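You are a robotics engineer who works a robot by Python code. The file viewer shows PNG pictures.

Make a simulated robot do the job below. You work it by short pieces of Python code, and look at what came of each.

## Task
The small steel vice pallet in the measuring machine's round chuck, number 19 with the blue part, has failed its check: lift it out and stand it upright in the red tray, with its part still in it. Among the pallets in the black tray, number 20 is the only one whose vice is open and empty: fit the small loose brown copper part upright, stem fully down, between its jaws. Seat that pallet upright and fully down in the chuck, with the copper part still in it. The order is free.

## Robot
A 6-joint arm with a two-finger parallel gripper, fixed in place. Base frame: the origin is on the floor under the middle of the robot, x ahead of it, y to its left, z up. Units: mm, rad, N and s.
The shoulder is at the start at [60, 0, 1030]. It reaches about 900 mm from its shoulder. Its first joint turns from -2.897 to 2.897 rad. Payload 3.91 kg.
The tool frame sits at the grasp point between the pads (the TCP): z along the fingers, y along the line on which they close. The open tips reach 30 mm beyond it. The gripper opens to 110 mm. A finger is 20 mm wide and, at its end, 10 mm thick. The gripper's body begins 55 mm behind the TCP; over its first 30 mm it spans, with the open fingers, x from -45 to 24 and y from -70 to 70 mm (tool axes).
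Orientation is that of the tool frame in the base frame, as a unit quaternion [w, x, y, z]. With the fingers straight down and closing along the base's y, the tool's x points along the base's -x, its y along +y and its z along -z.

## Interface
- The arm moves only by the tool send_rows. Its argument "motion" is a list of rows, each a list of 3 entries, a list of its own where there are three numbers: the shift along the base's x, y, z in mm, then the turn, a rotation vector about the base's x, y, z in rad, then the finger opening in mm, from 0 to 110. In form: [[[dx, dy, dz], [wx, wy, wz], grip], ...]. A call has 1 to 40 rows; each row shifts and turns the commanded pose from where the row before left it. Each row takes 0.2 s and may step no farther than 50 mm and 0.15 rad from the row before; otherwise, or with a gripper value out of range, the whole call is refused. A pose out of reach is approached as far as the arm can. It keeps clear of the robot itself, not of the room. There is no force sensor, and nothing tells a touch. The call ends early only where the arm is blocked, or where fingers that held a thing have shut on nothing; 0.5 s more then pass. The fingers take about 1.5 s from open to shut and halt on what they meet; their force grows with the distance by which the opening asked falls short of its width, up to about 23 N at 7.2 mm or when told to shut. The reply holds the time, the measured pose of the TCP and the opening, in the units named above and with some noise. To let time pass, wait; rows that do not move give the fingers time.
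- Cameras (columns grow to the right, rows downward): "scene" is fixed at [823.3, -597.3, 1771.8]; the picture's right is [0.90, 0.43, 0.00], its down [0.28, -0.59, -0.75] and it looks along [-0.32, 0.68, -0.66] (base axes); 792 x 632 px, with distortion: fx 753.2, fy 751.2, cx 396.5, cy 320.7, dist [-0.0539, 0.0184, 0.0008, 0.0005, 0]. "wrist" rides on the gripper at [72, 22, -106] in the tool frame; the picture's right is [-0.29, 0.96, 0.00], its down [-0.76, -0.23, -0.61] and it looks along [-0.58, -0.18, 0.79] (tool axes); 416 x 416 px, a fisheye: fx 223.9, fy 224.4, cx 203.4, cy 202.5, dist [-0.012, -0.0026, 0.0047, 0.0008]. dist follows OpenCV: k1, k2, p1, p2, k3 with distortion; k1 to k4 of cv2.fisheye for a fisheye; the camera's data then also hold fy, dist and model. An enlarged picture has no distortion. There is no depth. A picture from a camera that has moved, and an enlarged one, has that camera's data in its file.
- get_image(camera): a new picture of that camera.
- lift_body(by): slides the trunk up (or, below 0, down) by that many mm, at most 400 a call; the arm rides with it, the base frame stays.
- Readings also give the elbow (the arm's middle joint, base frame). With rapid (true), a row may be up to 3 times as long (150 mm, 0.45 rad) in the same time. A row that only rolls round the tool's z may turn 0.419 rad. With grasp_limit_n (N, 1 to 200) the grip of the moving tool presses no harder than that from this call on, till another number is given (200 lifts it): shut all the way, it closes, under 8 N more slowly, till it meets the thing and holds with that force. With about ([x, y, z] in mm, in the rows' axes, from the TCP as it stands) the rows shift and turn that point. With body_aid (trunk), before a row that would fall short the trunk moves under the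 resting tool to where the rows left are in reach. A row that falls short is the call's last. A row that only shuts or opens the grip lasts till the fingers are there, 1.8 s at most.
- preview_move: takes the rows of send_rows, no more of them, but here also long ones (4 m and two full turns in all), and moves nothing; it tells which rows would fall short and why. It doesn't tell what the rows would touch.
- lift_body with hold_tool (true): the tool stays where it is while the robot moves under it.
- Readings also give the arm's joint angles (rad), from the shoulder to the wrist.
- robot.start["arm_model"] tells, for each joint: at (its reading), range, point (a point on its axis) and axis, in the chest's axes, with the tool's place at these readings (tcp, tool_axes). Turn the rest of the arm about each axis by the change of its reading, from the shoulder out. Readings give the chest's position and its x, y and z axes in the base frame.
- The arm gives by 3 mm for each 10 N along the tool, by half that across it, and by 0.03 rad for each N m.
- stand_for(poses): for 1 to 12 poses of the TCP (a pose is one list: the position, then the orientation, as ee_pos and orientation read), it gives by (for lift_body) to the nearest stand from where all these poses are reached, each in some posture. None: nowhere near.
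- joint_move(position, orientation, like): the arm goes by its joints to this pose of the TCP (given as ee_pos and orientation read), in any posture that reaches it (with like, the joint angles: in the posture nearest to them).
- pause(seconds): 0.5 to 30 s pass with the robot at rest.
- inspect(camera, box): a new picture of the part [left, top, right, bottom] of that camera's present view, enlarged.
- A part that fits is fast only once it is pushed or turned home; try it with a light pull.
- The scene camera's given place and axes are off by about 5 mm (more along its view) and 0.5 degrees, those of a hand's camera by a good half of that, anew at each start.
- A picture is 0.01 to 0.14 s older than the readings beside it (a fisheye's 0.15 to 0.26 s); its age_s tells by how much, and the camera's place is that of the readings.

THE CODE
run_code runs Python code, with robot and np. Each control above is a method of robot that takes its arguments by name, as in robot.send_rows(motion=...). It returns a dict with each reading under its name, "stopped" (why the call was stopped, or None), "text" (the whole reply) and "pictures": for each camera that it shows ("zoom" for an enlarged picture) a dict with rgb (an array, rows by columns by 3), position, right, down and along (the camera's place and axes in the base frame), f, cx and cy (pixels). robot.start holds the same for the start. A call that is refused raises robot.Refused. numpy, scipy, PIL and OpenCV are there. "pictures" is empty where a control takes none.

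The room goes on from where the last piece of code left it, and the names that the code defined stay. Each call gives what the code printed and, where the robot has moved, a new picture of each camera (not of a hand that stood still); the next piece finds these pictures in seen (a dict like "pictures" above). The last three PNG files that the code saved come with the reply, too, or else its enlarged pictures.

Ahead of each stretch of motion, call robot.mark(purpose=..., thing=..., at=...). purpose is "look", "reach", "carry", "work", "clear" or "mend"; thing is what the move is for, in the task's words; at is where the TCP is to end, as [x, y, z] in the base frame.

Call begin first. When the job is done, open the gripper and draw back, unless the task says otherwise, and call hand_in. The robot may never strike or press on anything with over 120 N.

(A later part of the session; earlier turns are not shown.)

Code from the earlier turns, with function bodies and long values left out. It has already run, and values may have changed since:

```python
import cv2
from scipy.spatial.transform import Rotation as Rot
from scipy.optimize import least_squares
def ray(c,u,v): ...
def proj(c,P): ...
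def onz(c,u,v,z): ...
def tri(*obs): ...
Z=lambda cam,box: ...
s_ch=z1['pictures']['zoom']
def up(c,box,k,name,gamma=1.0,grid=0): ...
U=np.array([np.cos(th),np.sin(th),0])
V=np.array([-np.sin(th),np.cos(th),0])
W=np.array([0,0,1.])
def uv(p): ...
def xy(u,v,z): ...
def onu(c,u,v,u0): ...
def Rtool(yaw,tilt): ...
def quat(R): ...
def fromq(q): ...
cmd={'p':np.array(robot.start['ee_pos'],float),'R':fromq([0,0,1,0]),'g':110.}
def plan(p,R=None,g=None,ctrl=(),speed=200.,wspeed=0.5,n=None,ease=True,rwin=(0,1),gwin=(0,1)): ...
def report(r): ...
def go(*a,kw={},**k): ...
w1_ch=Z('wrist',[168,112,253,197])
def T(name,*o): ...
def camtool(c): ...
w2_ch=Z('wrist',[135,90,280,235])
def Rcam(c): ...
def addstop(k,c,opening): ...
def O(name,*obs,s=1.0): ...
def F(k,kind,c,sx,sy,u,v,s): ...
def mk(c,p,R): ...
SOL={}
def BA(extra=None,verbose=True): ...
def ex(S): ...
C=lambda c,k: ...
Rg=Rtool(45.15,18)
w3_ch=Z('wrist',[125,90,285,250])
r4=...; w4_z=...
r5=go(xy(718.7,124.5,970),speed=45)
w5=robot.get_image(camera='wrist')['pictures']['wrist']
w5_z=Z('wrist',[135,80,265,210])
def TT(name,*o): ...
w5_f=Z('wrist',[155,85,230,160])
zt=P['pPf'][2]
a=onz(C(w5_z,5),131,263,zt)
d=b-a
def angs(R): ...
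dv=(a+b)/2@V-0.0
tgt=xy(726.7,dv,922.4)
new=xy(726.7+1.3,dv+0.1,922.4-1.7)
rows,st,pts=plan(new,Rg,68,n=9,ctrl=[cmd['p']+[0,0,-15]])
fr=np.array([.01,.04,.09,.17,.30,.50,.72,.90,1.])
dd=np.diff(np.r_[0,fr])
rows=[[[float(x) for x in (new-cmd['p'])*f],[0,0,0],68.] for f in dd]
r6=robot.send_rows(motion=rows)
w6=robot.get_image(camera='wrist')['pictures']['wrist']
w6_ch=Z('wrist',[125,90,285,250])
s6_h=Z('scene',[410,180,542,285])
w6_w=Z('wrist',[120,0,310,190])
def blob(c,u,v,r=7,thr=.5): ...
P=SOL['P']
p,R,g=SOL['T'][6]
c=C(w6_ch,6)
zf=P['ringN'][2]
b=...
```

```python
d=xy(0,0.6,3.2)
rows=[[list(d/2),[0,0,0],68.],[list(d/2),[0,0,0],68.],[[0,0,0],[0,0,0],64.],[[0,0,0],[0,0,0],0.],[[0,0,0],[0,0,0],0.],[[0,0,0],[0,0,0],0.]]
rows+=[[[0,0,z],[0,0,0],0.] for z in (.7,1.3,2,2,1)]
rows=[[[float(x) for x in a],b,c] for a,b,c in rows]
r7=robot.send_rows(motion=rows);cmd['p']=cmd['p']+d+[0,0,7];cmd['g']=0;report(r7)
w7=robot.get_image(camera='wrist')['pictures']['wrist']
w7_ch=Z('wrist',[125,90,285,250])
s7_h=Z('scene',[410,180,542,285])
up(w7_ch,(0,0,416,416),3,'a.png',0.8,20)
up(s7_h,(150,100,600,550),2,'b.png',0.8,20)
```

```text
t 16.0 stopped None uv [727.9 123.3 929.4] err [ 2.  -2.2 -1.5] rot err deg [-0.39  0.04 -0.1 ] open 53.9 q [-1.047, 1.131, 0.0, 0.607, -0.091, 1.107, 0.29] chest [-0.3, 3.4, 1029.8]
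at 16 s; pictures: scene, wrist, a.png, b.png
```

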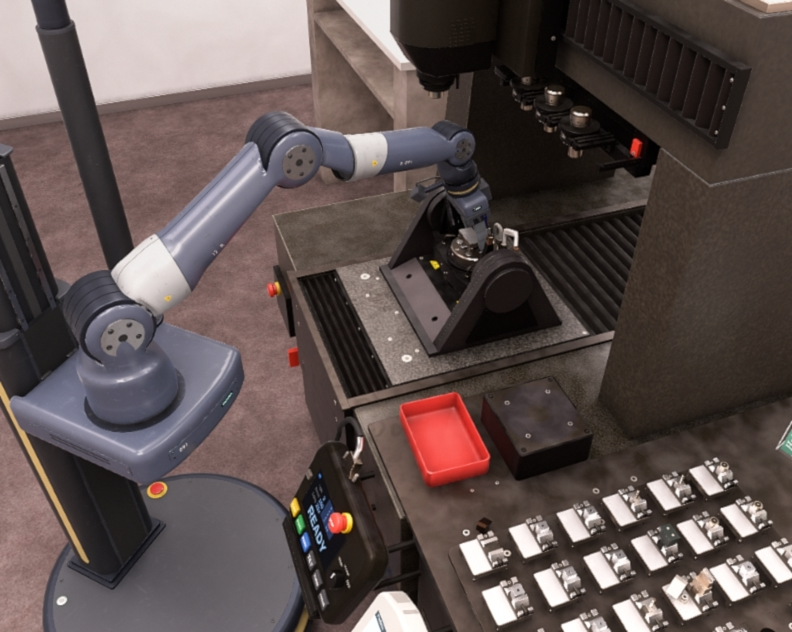

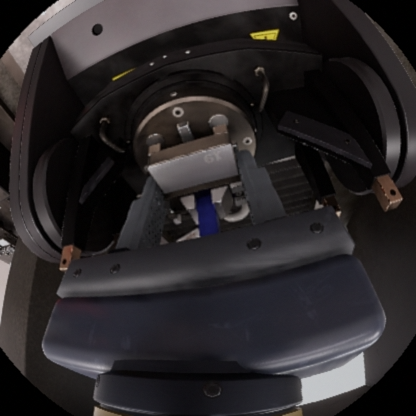

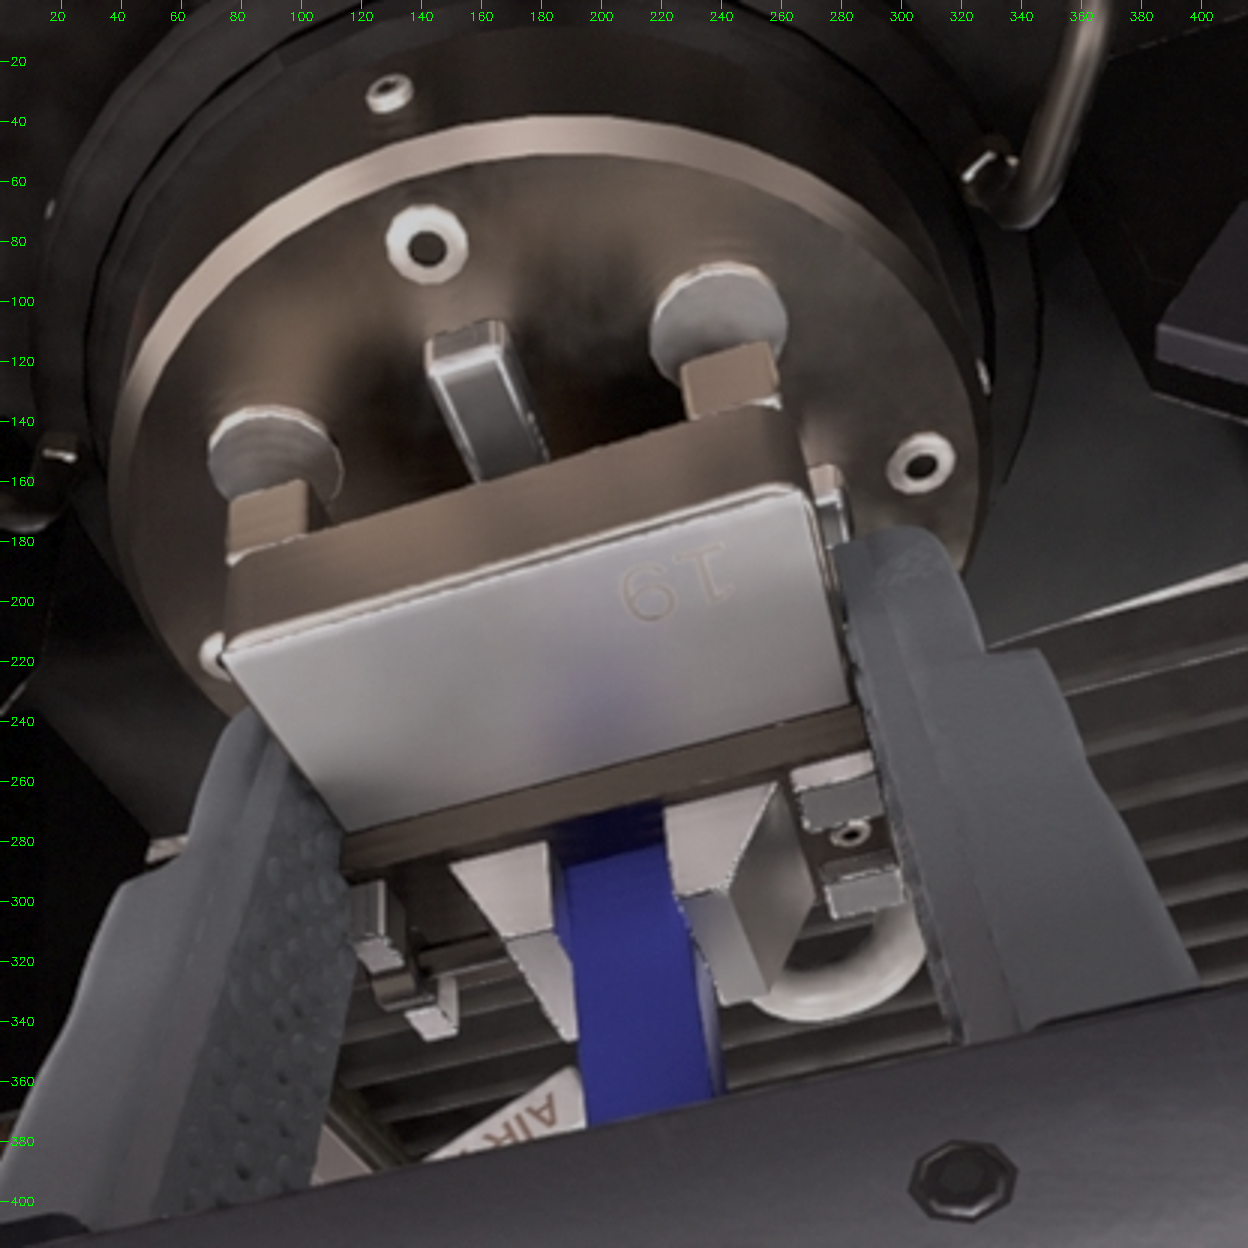

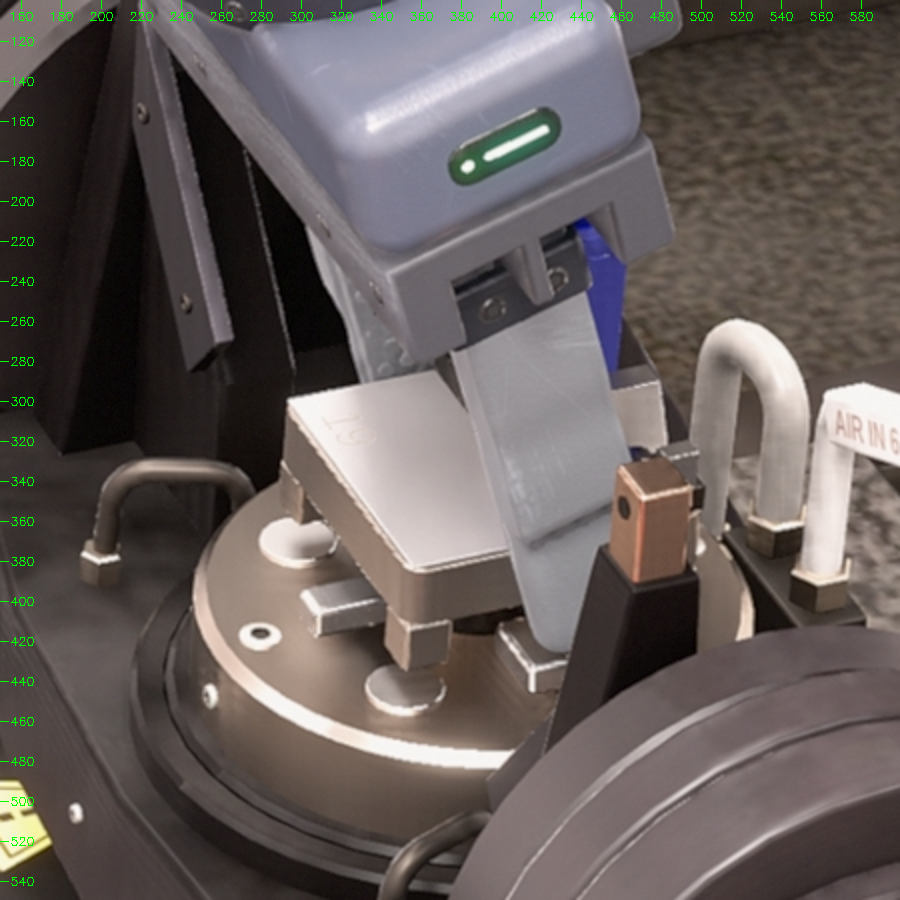

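```python
robot.mark(purpose='carry',thing='vice pallet 19 with the blue part',at=[float(x) for x in xy(722,126,968)])
r8=go(xy(722,126,968),ctrl=[cmd['p']+[0,0,25],cmd['p']+[0,0,32]],speed=45)
w8=robot.get_image(camera='wrist')['pictures']['wrist']
w8_ch=Z('wrist',[125,90,285,250]);w8_z=Z('wrist',[135,60,255,180])
s8_h=Z('scene',[410,180,542,285])
up(w8_ch,(0,0,416,416),3,'a.png',0.8,20)
up(s8_h,(150,100,600,550),2,'b.png',0.8,20)
up(w8_z,(0,0,416,416),3,'c.png',0.7,20)
```

```text
t 17.7 stopped None uv [721.1 125.9 967.9] err [-0.5 -0.7 -0.1] rot err deg [-0.39  0.04 -0.1 ] open 53.9 q [-1.051, 1.077, 0.0, 0.593, -0.089, 1.173, 0.286] chest [-0.3, 3.4, 1029.8]
at 18 s; pictures: scene, wrist, a.png, b.png, c.png
```

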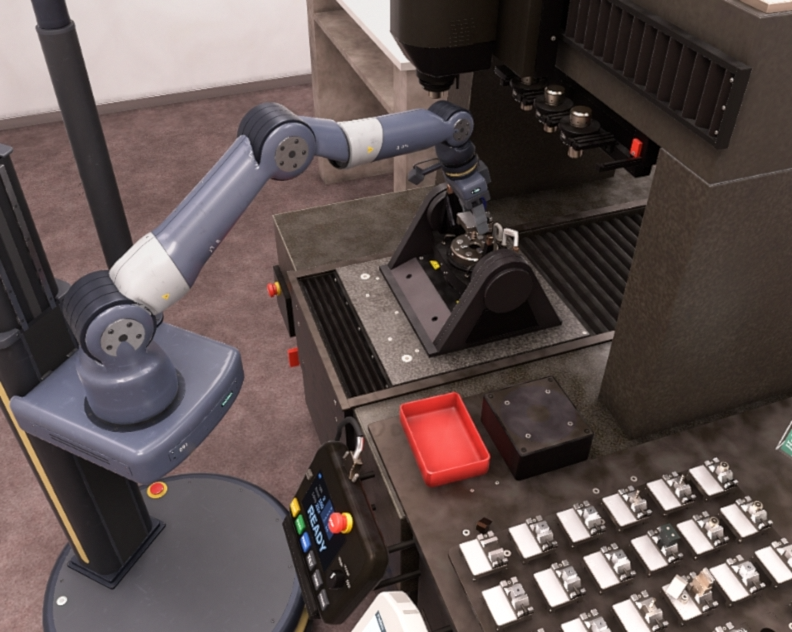

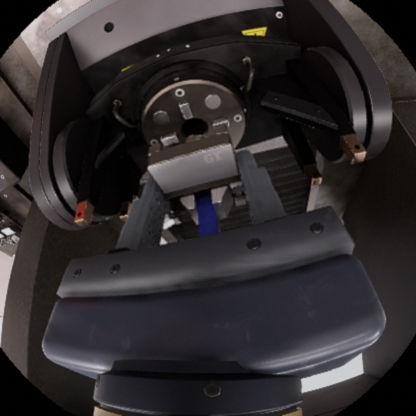

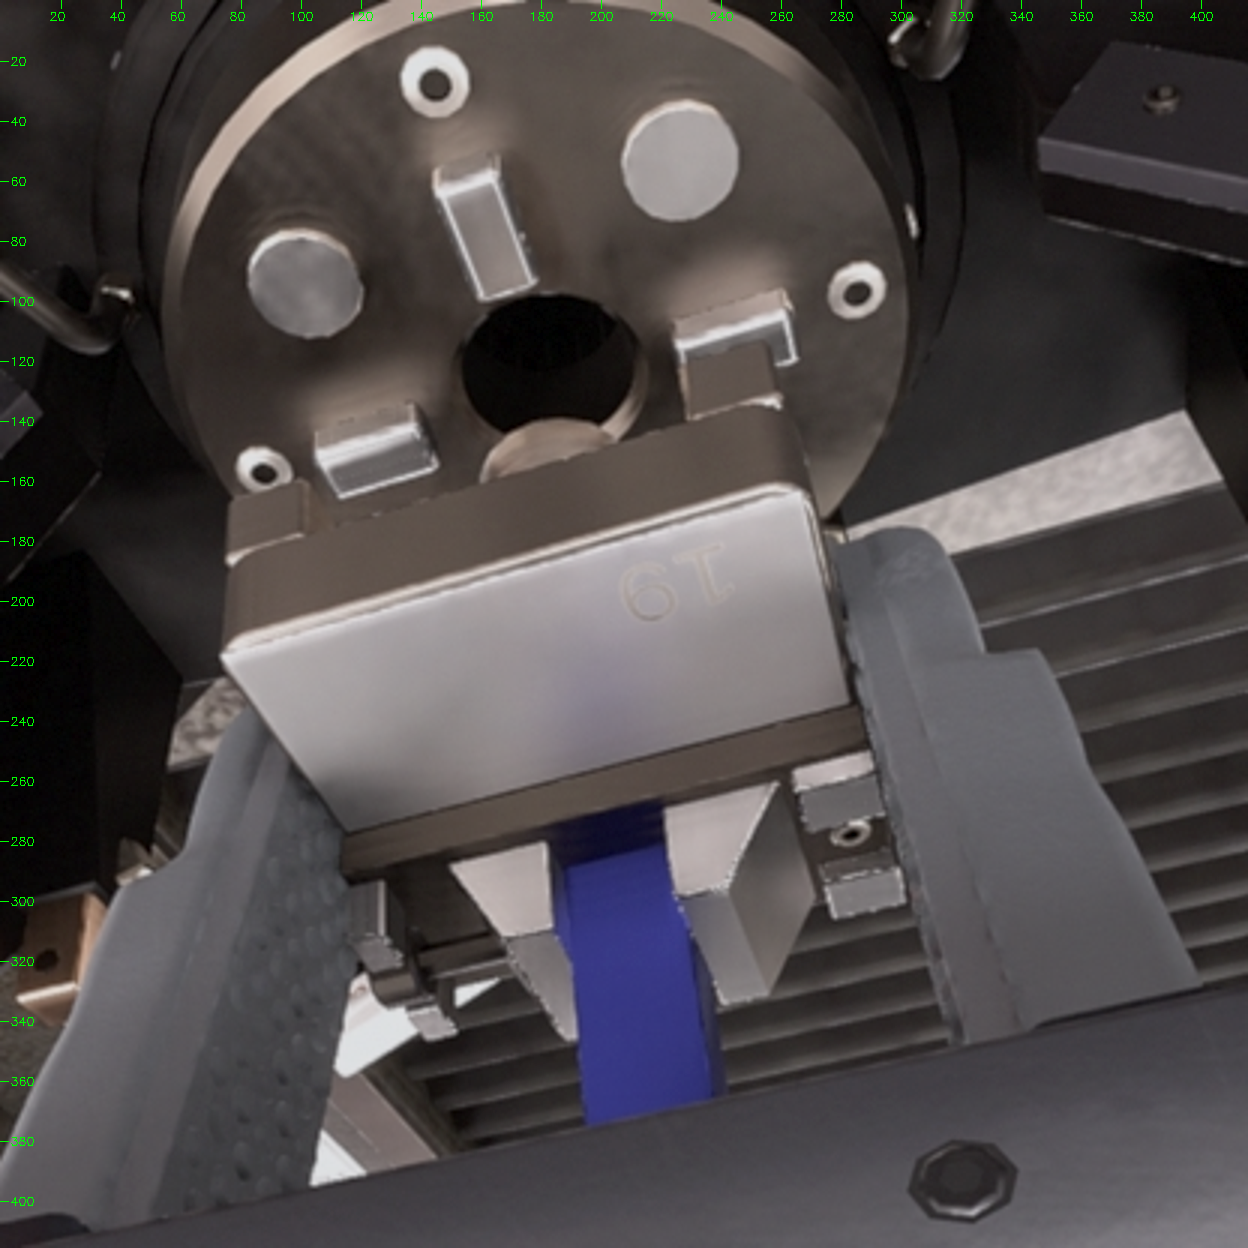

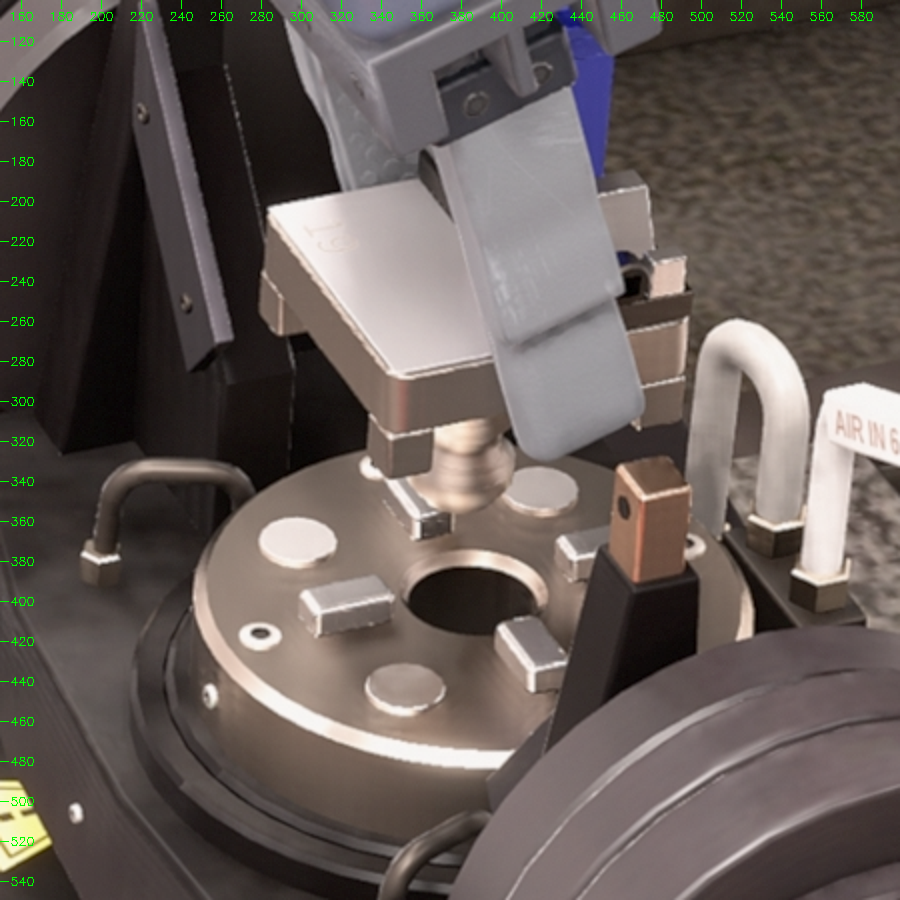

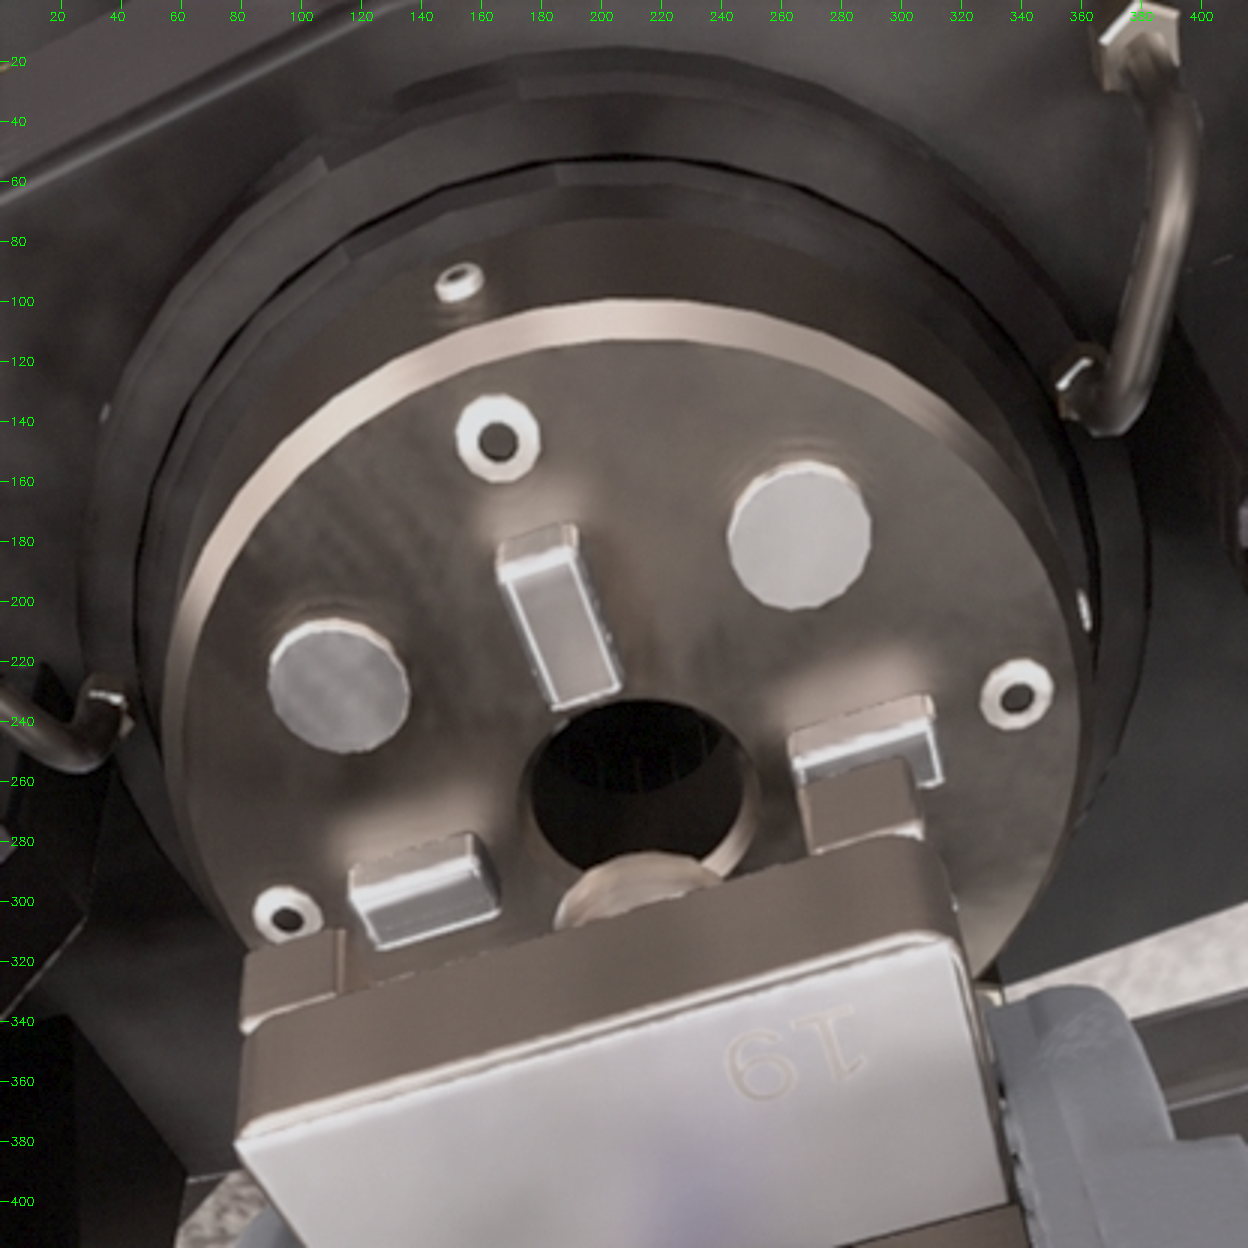

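```python
addstop(8,w8,53.9)
O('ringN',(8,w8_z,165.8,146),s=.6);O('ringM',(8,w8_z,96,305),s=.8);O('ringP',(8,w8_z,339,231.3),s=.6);O('ringS',(8,w8_z,153,93.5),s=.7)
O('padP',(8,w8_z,266.3,178.8),('s',s8_h,298,369.5));O('padM',(8,w8_z,113,229.5),('s',s8_h,352,443))
w8_w=Z('wrist',[120,0,310,190])
BA(ex,verbose=False)
for n,r_ in (('d1',7),('d2',7),('d3',7),('ringB',16)):
    u,v=proj(C(w8_w,8),SOL['P'][n])[0]
    if 20<u<396 and 20<v<396:
        q=blob(w8_w,u,v,r_);print(n,u,v,q);O(n,(8,w8_w,*q),s=.6)
BA(ex);P=SOL['P'];print(uv((P['ringP']+P['ringM'])/2),uv(P['padP']),uv(P['padM']),angs(SOL['T'][8][1]))
s8_z=Z('scene',[440,205,506,258])
up(s8_z,(0,0,792,632),1,'a.png',0.8,40)
up(s8_h,(320,280,460,420),7,'b.png',0.8,10)
s_red=Z('scene',[380,385,512,490])
up(s_red,(0,0,792,632),2,'c.png',1.3,20)
```

```text
d1 153.23641419259906 182.84567185974785 (153.191091954023, 183.038096482062)
d2 122.78798764494108 189.51998064295267 (122.78514240937585, 189.7700156718452)
d3 106.3045513692897 200.5841369525096 (106.37051322418137, 200.82149979009236)
ringB 320.34900989737145 80.88089186111193 (320.14795794923907, 81.04791349108417)
cost 20.573778769845497 mount [ 4.26   3.08  -2.805 -2.09   3.044  0.366] scene [-3.482  3.535 -2.734  1.909 -1.359  2.733] finger [-0.117  0.579  0.331]
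stop 0 [ 410.1  134.4 1158.1] [-0.574 -0.613  0.106 -0.992  0.147  0.948 -0.052]
stop 1 [ 643.3  124.2 1036.1] [-0.16   0.184 -0.007  0.813 -0.034 -0.236  0.135]
stop 2 [703.6 120.3 969.1] [-0.142  0.061 -0.361  0.021  1.063  0.483  0.074]
stop 3 [716.9 124.7 927.3] [-0.22   0.068  0.399 -0.205 -0.008  0.146  0.005]
stop 5 [718.6 124.4 970.2] [-0.101  0.157 -1.229  0.202  0.074 -0.638 -0.   ]
stop 6 [727.1 125.2 921.1] [-0.023 -0.134  0.422 -0.382 -0.111 -0.142  0.   ]
stop 8 [722.7 125.9 967.9] [ 1.945  0.05   0.699 -0.198 -0.347 -0.088 -0.   ]
[730.7 124.9 885.4] [708.  147.4 886.2] [708.2 102.3 886.1] [44.9  17.72 -0.16]
at 18 s; pictures: a.png, b.png, c.png
```

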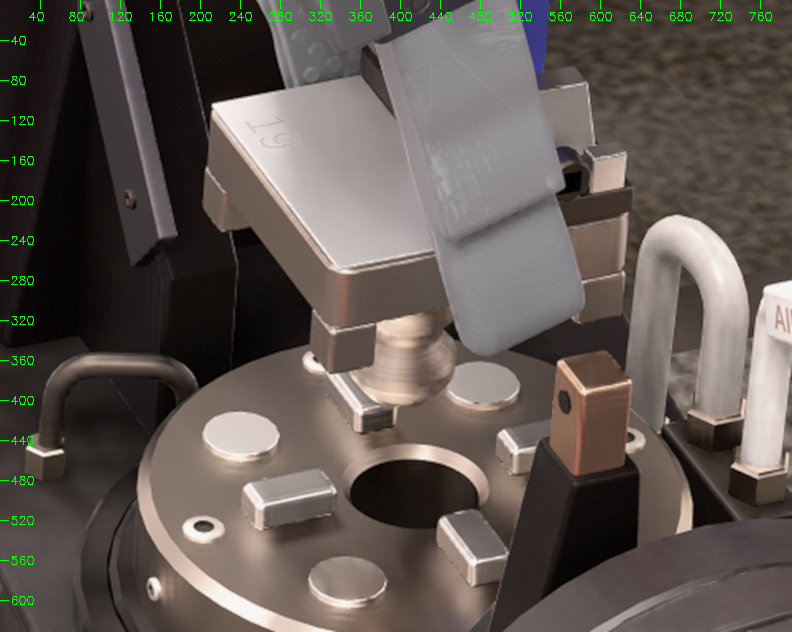

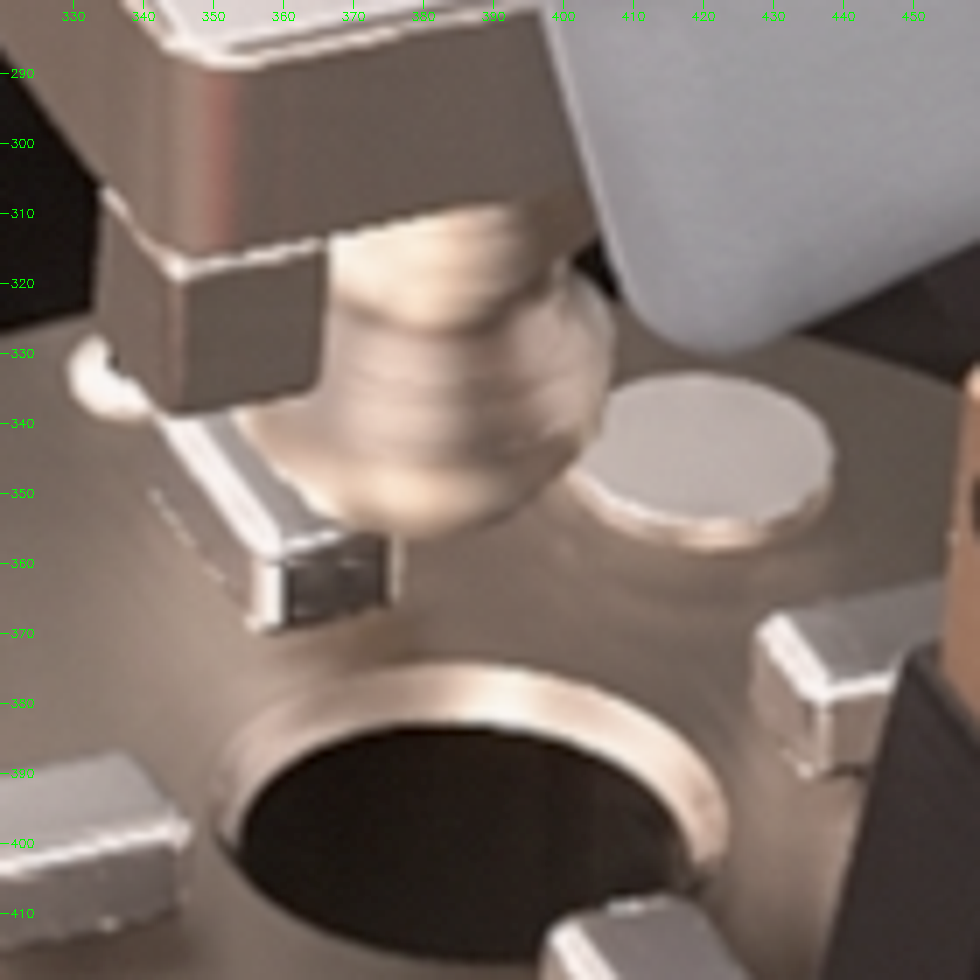

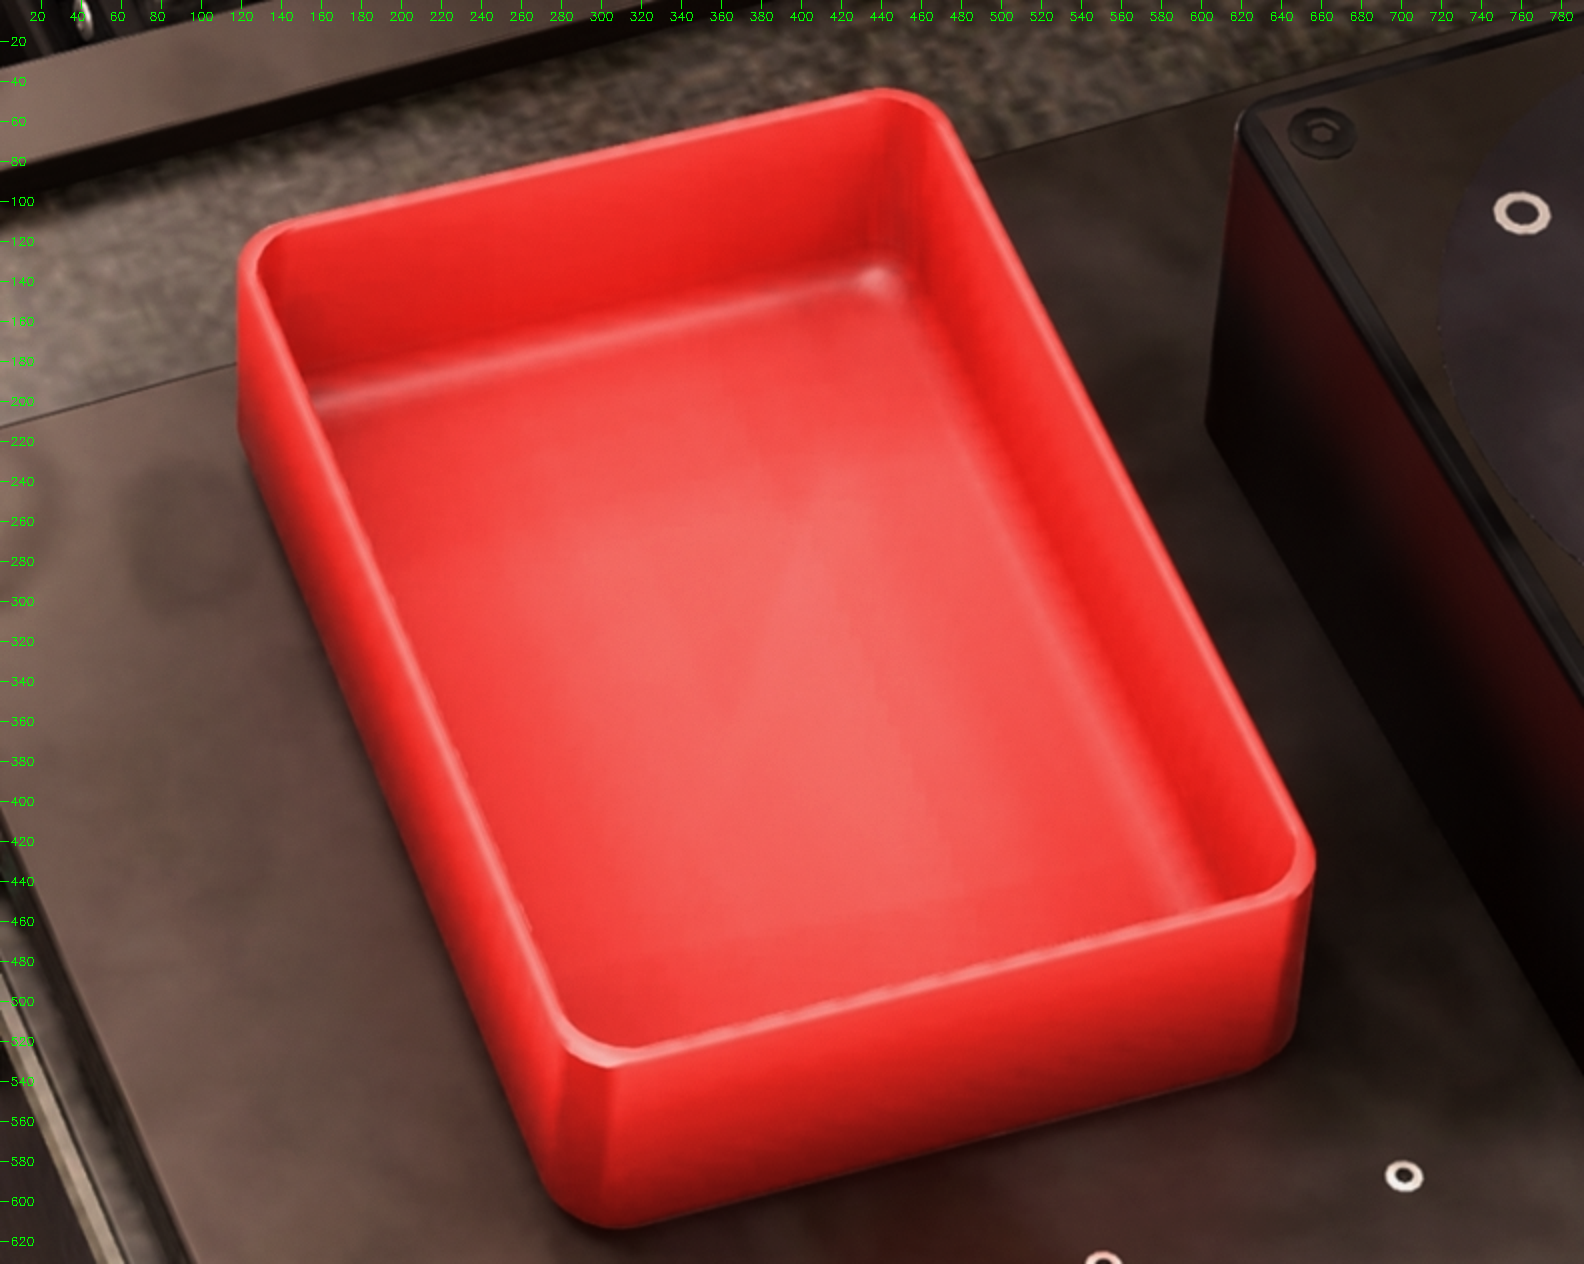

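```python
A=TT('near +v top',('s',s8_h,284,203),(8,w8_ch,266.5,163.5))
B=TT('near -v top',('s',s8_h,347,285.5),(8,w8_ch,74,218.5))
Cc=TT('foot -v bottom near outer',('s',s8_h,344,339),(8,w8_ch,76,165))
D=TT('block -v far top far corner',('s',s8_h,492,227),(8,w8_ch,141.5,346))
c8=C(w8_ch,8);zt=(A[2]+B[2])/2
print(uv(onz(c8,282,234,zt)),uv(onz(c8,114.5,277.5,zt)))
ctr=(A+B)/2+26.3*U;print('centre',uv(ctr))
cs=C(s8_h,'s')
def circle(c,r,n=60): a=np.linspace(0,2*np.pi,n);return c+r*np.c_[np.cos(a),np.sin(a),0*a]
for dz in (28,30,32,34,36,38,40,42):
    for r_ in (9,6):
        q=proj(cs,circle(ctr-dz*W,r_));q2=proj(c8,circle(ctr-dz*W,r_))
        print(dz,r_,'scene x',q[:,0].min().round(1),q[:,0].max().round(1),'y mid',q[:,1].mean().round(1),'ymax',q[:,1].max().round(1),'wrist ymin',q2[:,1].min().round(1),'xmin',q2[:,0].min().round(1))
cr=C(s_red,'s')
for z in (788,790):
    print(z,'rim outer',[uv(onz(cr,u,v,z)) for u,v in [(140,110),(435,44),(474,62),(655,418),(645,448),(312,533),(277,515),(121,140)]])
print('base',[uv(onz(cr,u,v,750)) for u,v in [(320,612),(625,536),(270,592),(120,220)]])
print('floor',[uv(onz(cr,u,v,753)) for u,v in [(200,195),(420,146)]])
print(uv(P['tablecorner']),uv(P['bigdot']))
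```

```text
near +v top [700.7 151.6 952.2] [0.0, 0.0]
near -v top [700.8 100.1 952.1] [0.1, 0.1]
foot -v bottom near outer [700.7  99.5 931.3] [0.4, 0.4]
block -v far top far corner [750.7  99.  964. ] [0.3, 0.3]
[727.3 151.3 952.2] [727.6  99.5 952.2]
centre [727.1 125.8 952.2]
28 9 scene x 355.6 409.7 y mid 300.1 ymax 315.2 wrist ymin 168.4 xmin 162.2
28 6 scene x 364.6 400.7 y mid 300.0 ymax 310.1 wrist ymin 175.9 xmin 171.5
30 9 scene x 355.2 409.3 y mid 305.1 ymax 320.2 wrist ymin 164.2 xmin 162.0
30 6 scene x 364.2 400.3 y mid 305.0 ymax 315.1 wrist ymin 171.7 xmin 171.2
32 9 scene x 354.8 408.8 y mid 310.1 ymax 325.2 wrist ymin 160.0 xmin 161.7
32 6 scene x 363.8 399.8 y mid 310.0 ymax 320.1 wrist ymin 167.6 xmin 170.9
34 9 scene x 354.4 408.4 y mid 315.0 ymax 330.2 wrist ymin 156.0 xmin 161.5
34 6 scene x 363.4 399.4 y mid 315.0 ymax 325.1 wrist ymin 163.5 xmin 170.6
36 9 scene x 354.0 408.0 y mid 320.0 ymax 335.2 wrist ymin 152.0 xmin 161.3
36 6 scene x 363.0 399.0 y mid 320.0 ymax 330.1 wrist ymin 159.5 xmin 170.3
38 9 scene x 353.6 407.5 y mid 325.0 ymax 340.2 wrist ymin 148.0 xmin 161.1
38 6 scene x 362.6 398.5 y mid 324.9 ymax 335.0 wrist ymin 155.6 xmin 170.0
40 9 scene x 353.2 407.1 y mid 329.9 ymax 345.1 wrist ymin 144.1 xmin 160.8
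40 6 scene x 362.2 398.1 y mid 329.9 ymax 340.0 wrist ymin 151.7 xmin 169.7
42 9 scene x 352.8 406.7 y mid 334.9 ymax 350.1 wrist ymin 140.3 xmin 160.6
42 6 scene x 361.8 397.7 y mid 334.8 ymax 345.0 wrist ymin 147.8 xmin 169.4
788 rim outer [array([ 477.7, -150.4,  788. ]), array([ 570.2, -154.8,  788. ]), array([ 578.3, -165.5,  788. ]), array([ 572.3, -305.9,  788. ]), array([ 565.3, -314.5,  788. ]), array([ 468.6, -310.7,  788. ]), array([ 461.9, -301.9,  788. ]), array([ 468.4, -159.7,  788. ])]
790 rim outer [array([ 477.1, -152.1,  790. ]), array([ 569.4, -156.5,  790. ]), array([ 577.5, -167.2,  790. ]), array([ 571.4, -307.3,  790. ]), array([ 564.4, -315.9,  790. ]), array([ 468. , -312.1,  790. ]), array([ 461.3, -303.3,  790. ]), array([ 467.8, -161.4,  790. ])]
base [array([ 472.7, -309.7,  750. ]), array([ 562.6, -314.2,  750. ]), array([ 462.2, -298.8,  750. ]), array([ 469.2, -157.3,  750. ])]
floor [array([ 494.2, -158.5,  753. ]), array([ 564. , -162.3,  753. ])]
[ 415.1 -143.4  749.2] [537.8  -6.9 749.9]
at 18 s; pictures: none, as the robot has not moved
```

```python
def track(c0,c1,pts,guess=(0,0),win=21):
    g=lambda c:cv2.GaussianBlur(cv2.cvtColor(c['rgb'],cv2.COLOR_RGB2GRAY),(0,0),.7)
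    p0=np.float32(pts).reshape(-1,1,2);p1=(p0+np.float32(guess)).astype(np.float32)
    p1,st,er=cv2.calcOpticalFlowPyrLK(g(c0),g(c1),p0,p1,winSize=(win,win),maxLevel=0,flags=cv2.OPTFLOW_USE_INITIAL_FLOW)
    return p1[:,0]
def fitpose(X,obs,p0,R0=Rot.identity()):
    "obs: list of (cam, idx, pixels)"
    def res(x):
        Y=(Rot.from_rotvec(x[3:]/100)*R0).apply(X)+p0+x[:3]
        return np.concatenate([(proj(c,Y[list(i)])-np.array(px)).ravel() for c,i,px in obs])
    s=least_squares(res,np.zeros(6),loss='soft_l1');return p0+s.x[:3],Rot.from_rotvec(s.x[3:]/100)*R0,s.fun
c6=C(w6_ch,6);z0=907.5
pts6=[(76,225,0),(272,170.5,0),(288,242,0),(118,283.5,0),(288,285,6.5),(221,204,0),(242,197,0),(229.5,306,16),(245,302.5,16),(187,317.5,16),(171,320,16),(152.5,295.5,5),(263.5,268,5),(305,306.5,8.5),(281,313,8.5),(235,146,-12),(78.5,193,-12)]
px8=[(74,218.5),(266.5,163.5),(282,234),(114.5,277.5),(283.3,277),(216,197),(237,190),(225.5,298),(241,294.5),(184,309.5),(168,312),(149.5,288),(258.5,260.5),(301,299),(277,305.5),(230,139.5),(76,187)]
px8t=track(w6_ch,w8_ch,[p[:2] for p in pts6],guess=(np.array(px8)-np.array(pts6)[:,:2]).reshape(-1,1,2),win=13)
print((px8t-px8).round(1).T)
c19=(P['qPf']+P['qMf'])/2;c19[2]=z0
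X=np.array([onz(c6,u,v,z0+h) for u,v,h in pts6]);c19=(X[2]+X[3])/2-0.3*U;X-=c19
print(np.array([uv(x) for x in X]).T,uv(c19))
for px in(px8,px8t):
    pp,RR,e=fitpose(X,[(c8,range(len(X)),px)],ctr);rv=np.degrees(RR.as_rotvec());print(uv(pp),'rot about u,v,z',rv@U,rv@V,rv[2],np.abs(e).mean())
p8,R8,_=SOL['T'][8];print('pallet - tcp',uv(pp-p8),angs(R8))
rows,_,pts=plan(xy(536,-234,872),Rtool(42.7,18.2),ctrl=[xy(600,130,990),xy(530,80,990),xy(532,-234,965)],speed=130)
print(np.array([uv(p) for p in pts]));print(robot.preview_move(motion=rows)['text'])
```

```text
[[ -0.2   0.3  19.4  -7.6   0.1   1.3   2.8   0.    0.1  -0.3   0.4   0.6   0.3  -0.9  -0.2   0.7   0.1]
 [  3.    0.1  -5.3 -12.7   0.2  11.4   9.5  -0.5  -0.4   2.4   0.4   0.4   0.   -1.4  -1.2   1.2  -0.1]]
[[-26.9 -26.8   0.6   0.   12.  -20.6 -21.    2.    2.1   2.8   2.2   3.4   3.2  22.4  23.  -27.4 -27. ]
 [-25.9  26.1  26.  -26.   23.2  11.7  17.3   6.5  10.9  -6.  -10.6 -16.3  17.6  26.6  19.   18.5 -25.9]
 [  0.    0.    0.    0.    6.5   0.    0.   16.   16.   16.   16.    5.    5.    8.5   8.5 -12.  -12. ]] [732.7 125.7 907.5]
[728.3 125.5 951.3] rot about u,v,z -0.26826774789278457 0.14832643101208257 0.051801112062027525 0.2830091692405411
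[728.1 125.7 951.3] rot about u,v,z 0.470928591169695 2.529788012271321 0.11742886069761412 2.2823070276088564
pallet - tcp [  5.5  -0.2 -16.6] [44.9  17.72 -0.16]
[[ 713.5  126.2  969.5]
 [ 695.3  125.7  972.6]
 [ 671.1  122.6  976.2]
 [ 647.7  115.6  979.1]
 [ 626.1  103.9  981.1]
 [ 607.5   87.9  981.9]
 [ 592.1   68.7  981.6]
 [ 579.8   47.4  980.3]
 [ 569.8   24.9  978.3]
 [ 561.8    1.8  975.6]
 [ 555.2  -21.7  972.3]
 [ 549.9  -45.5  968.3]
 [ 545.6  -69.3  963.7]
 [ 542.2  -93.1  958.4]
 [ 539.5 -116.8  952.2]
 [ 537.4 -140.3  945.1]
 [ 535.9 -163.5  936.7]
 [ 535.  -185.9  926.6]
 [ 534.7 -207.   913.8]
 [ 535.  -224.9  897. ]
 [ 535.6 -233.   880.5]
 [ 536.  -234.   872. ]]
every row is in reach
at 18 s; pictures: scene, wrist
```

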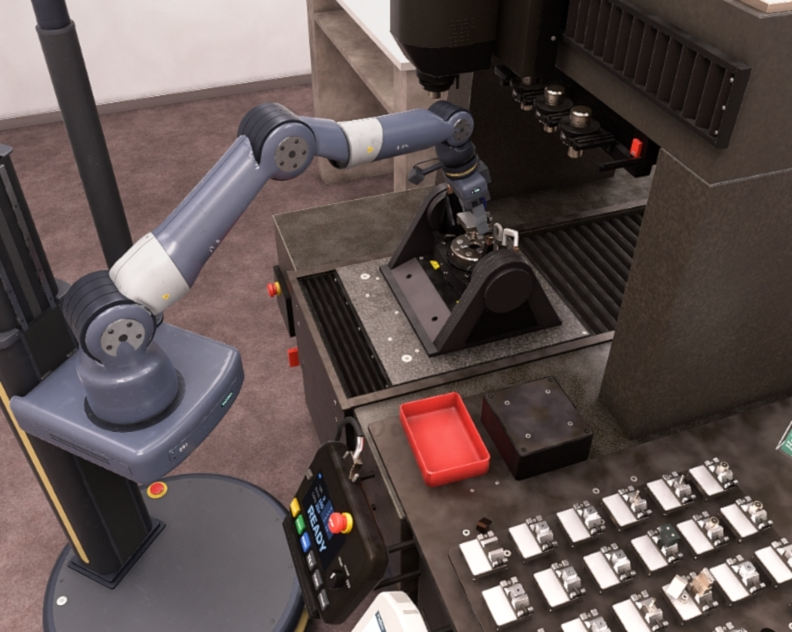

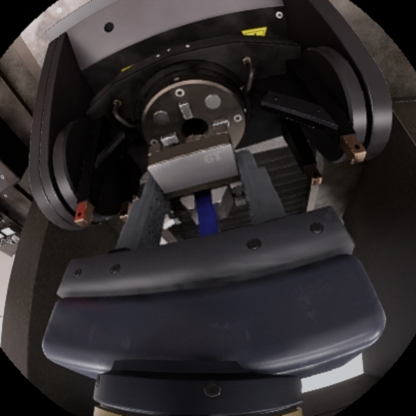

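```python
robot.mark(purpose='carry',thing='vice pallet 19 with the blue part',at=[float(x) for x in xy(537,-234,815)])
r9=go(xy(534,-234,868),Rtool(42.7,18.0),ctrl=[xy(600,130,990),xy(530,80,990),xy(532,-234,965)],speed=120)
w9=robot.get_image(camera='wrist')['pictures']['wrist']
w9_ch=Z('wrist',[125,90,285,250]);w9_w=Z('wrist',[70,20,320,270])
s9_h=Z('scene',[380,345,530,490])
up(w9_ch,(0,0,416,416),3,'a.png',0.8,20)
up(s9_h,(0,0,792,632),2,'b.png',0.9,20)
up(w9,(0,0,416,416),3,'c.png',0.7,20)
```

```text
t 22.8 stopped None uv [ 534.8 -237.   868.6] err [ 2.6 -1.5  0.6] rot err deg [-0.49 -0.21 -0.3 ] open 53.9 q [-0.368, 0.785, 0.0, 1.506, 0.194, 0.564, -0.52] chest [1.3, 1.1, 1029.4]
at 23 s; pictures: scene, wrist, a.png, b.png, c.png
```

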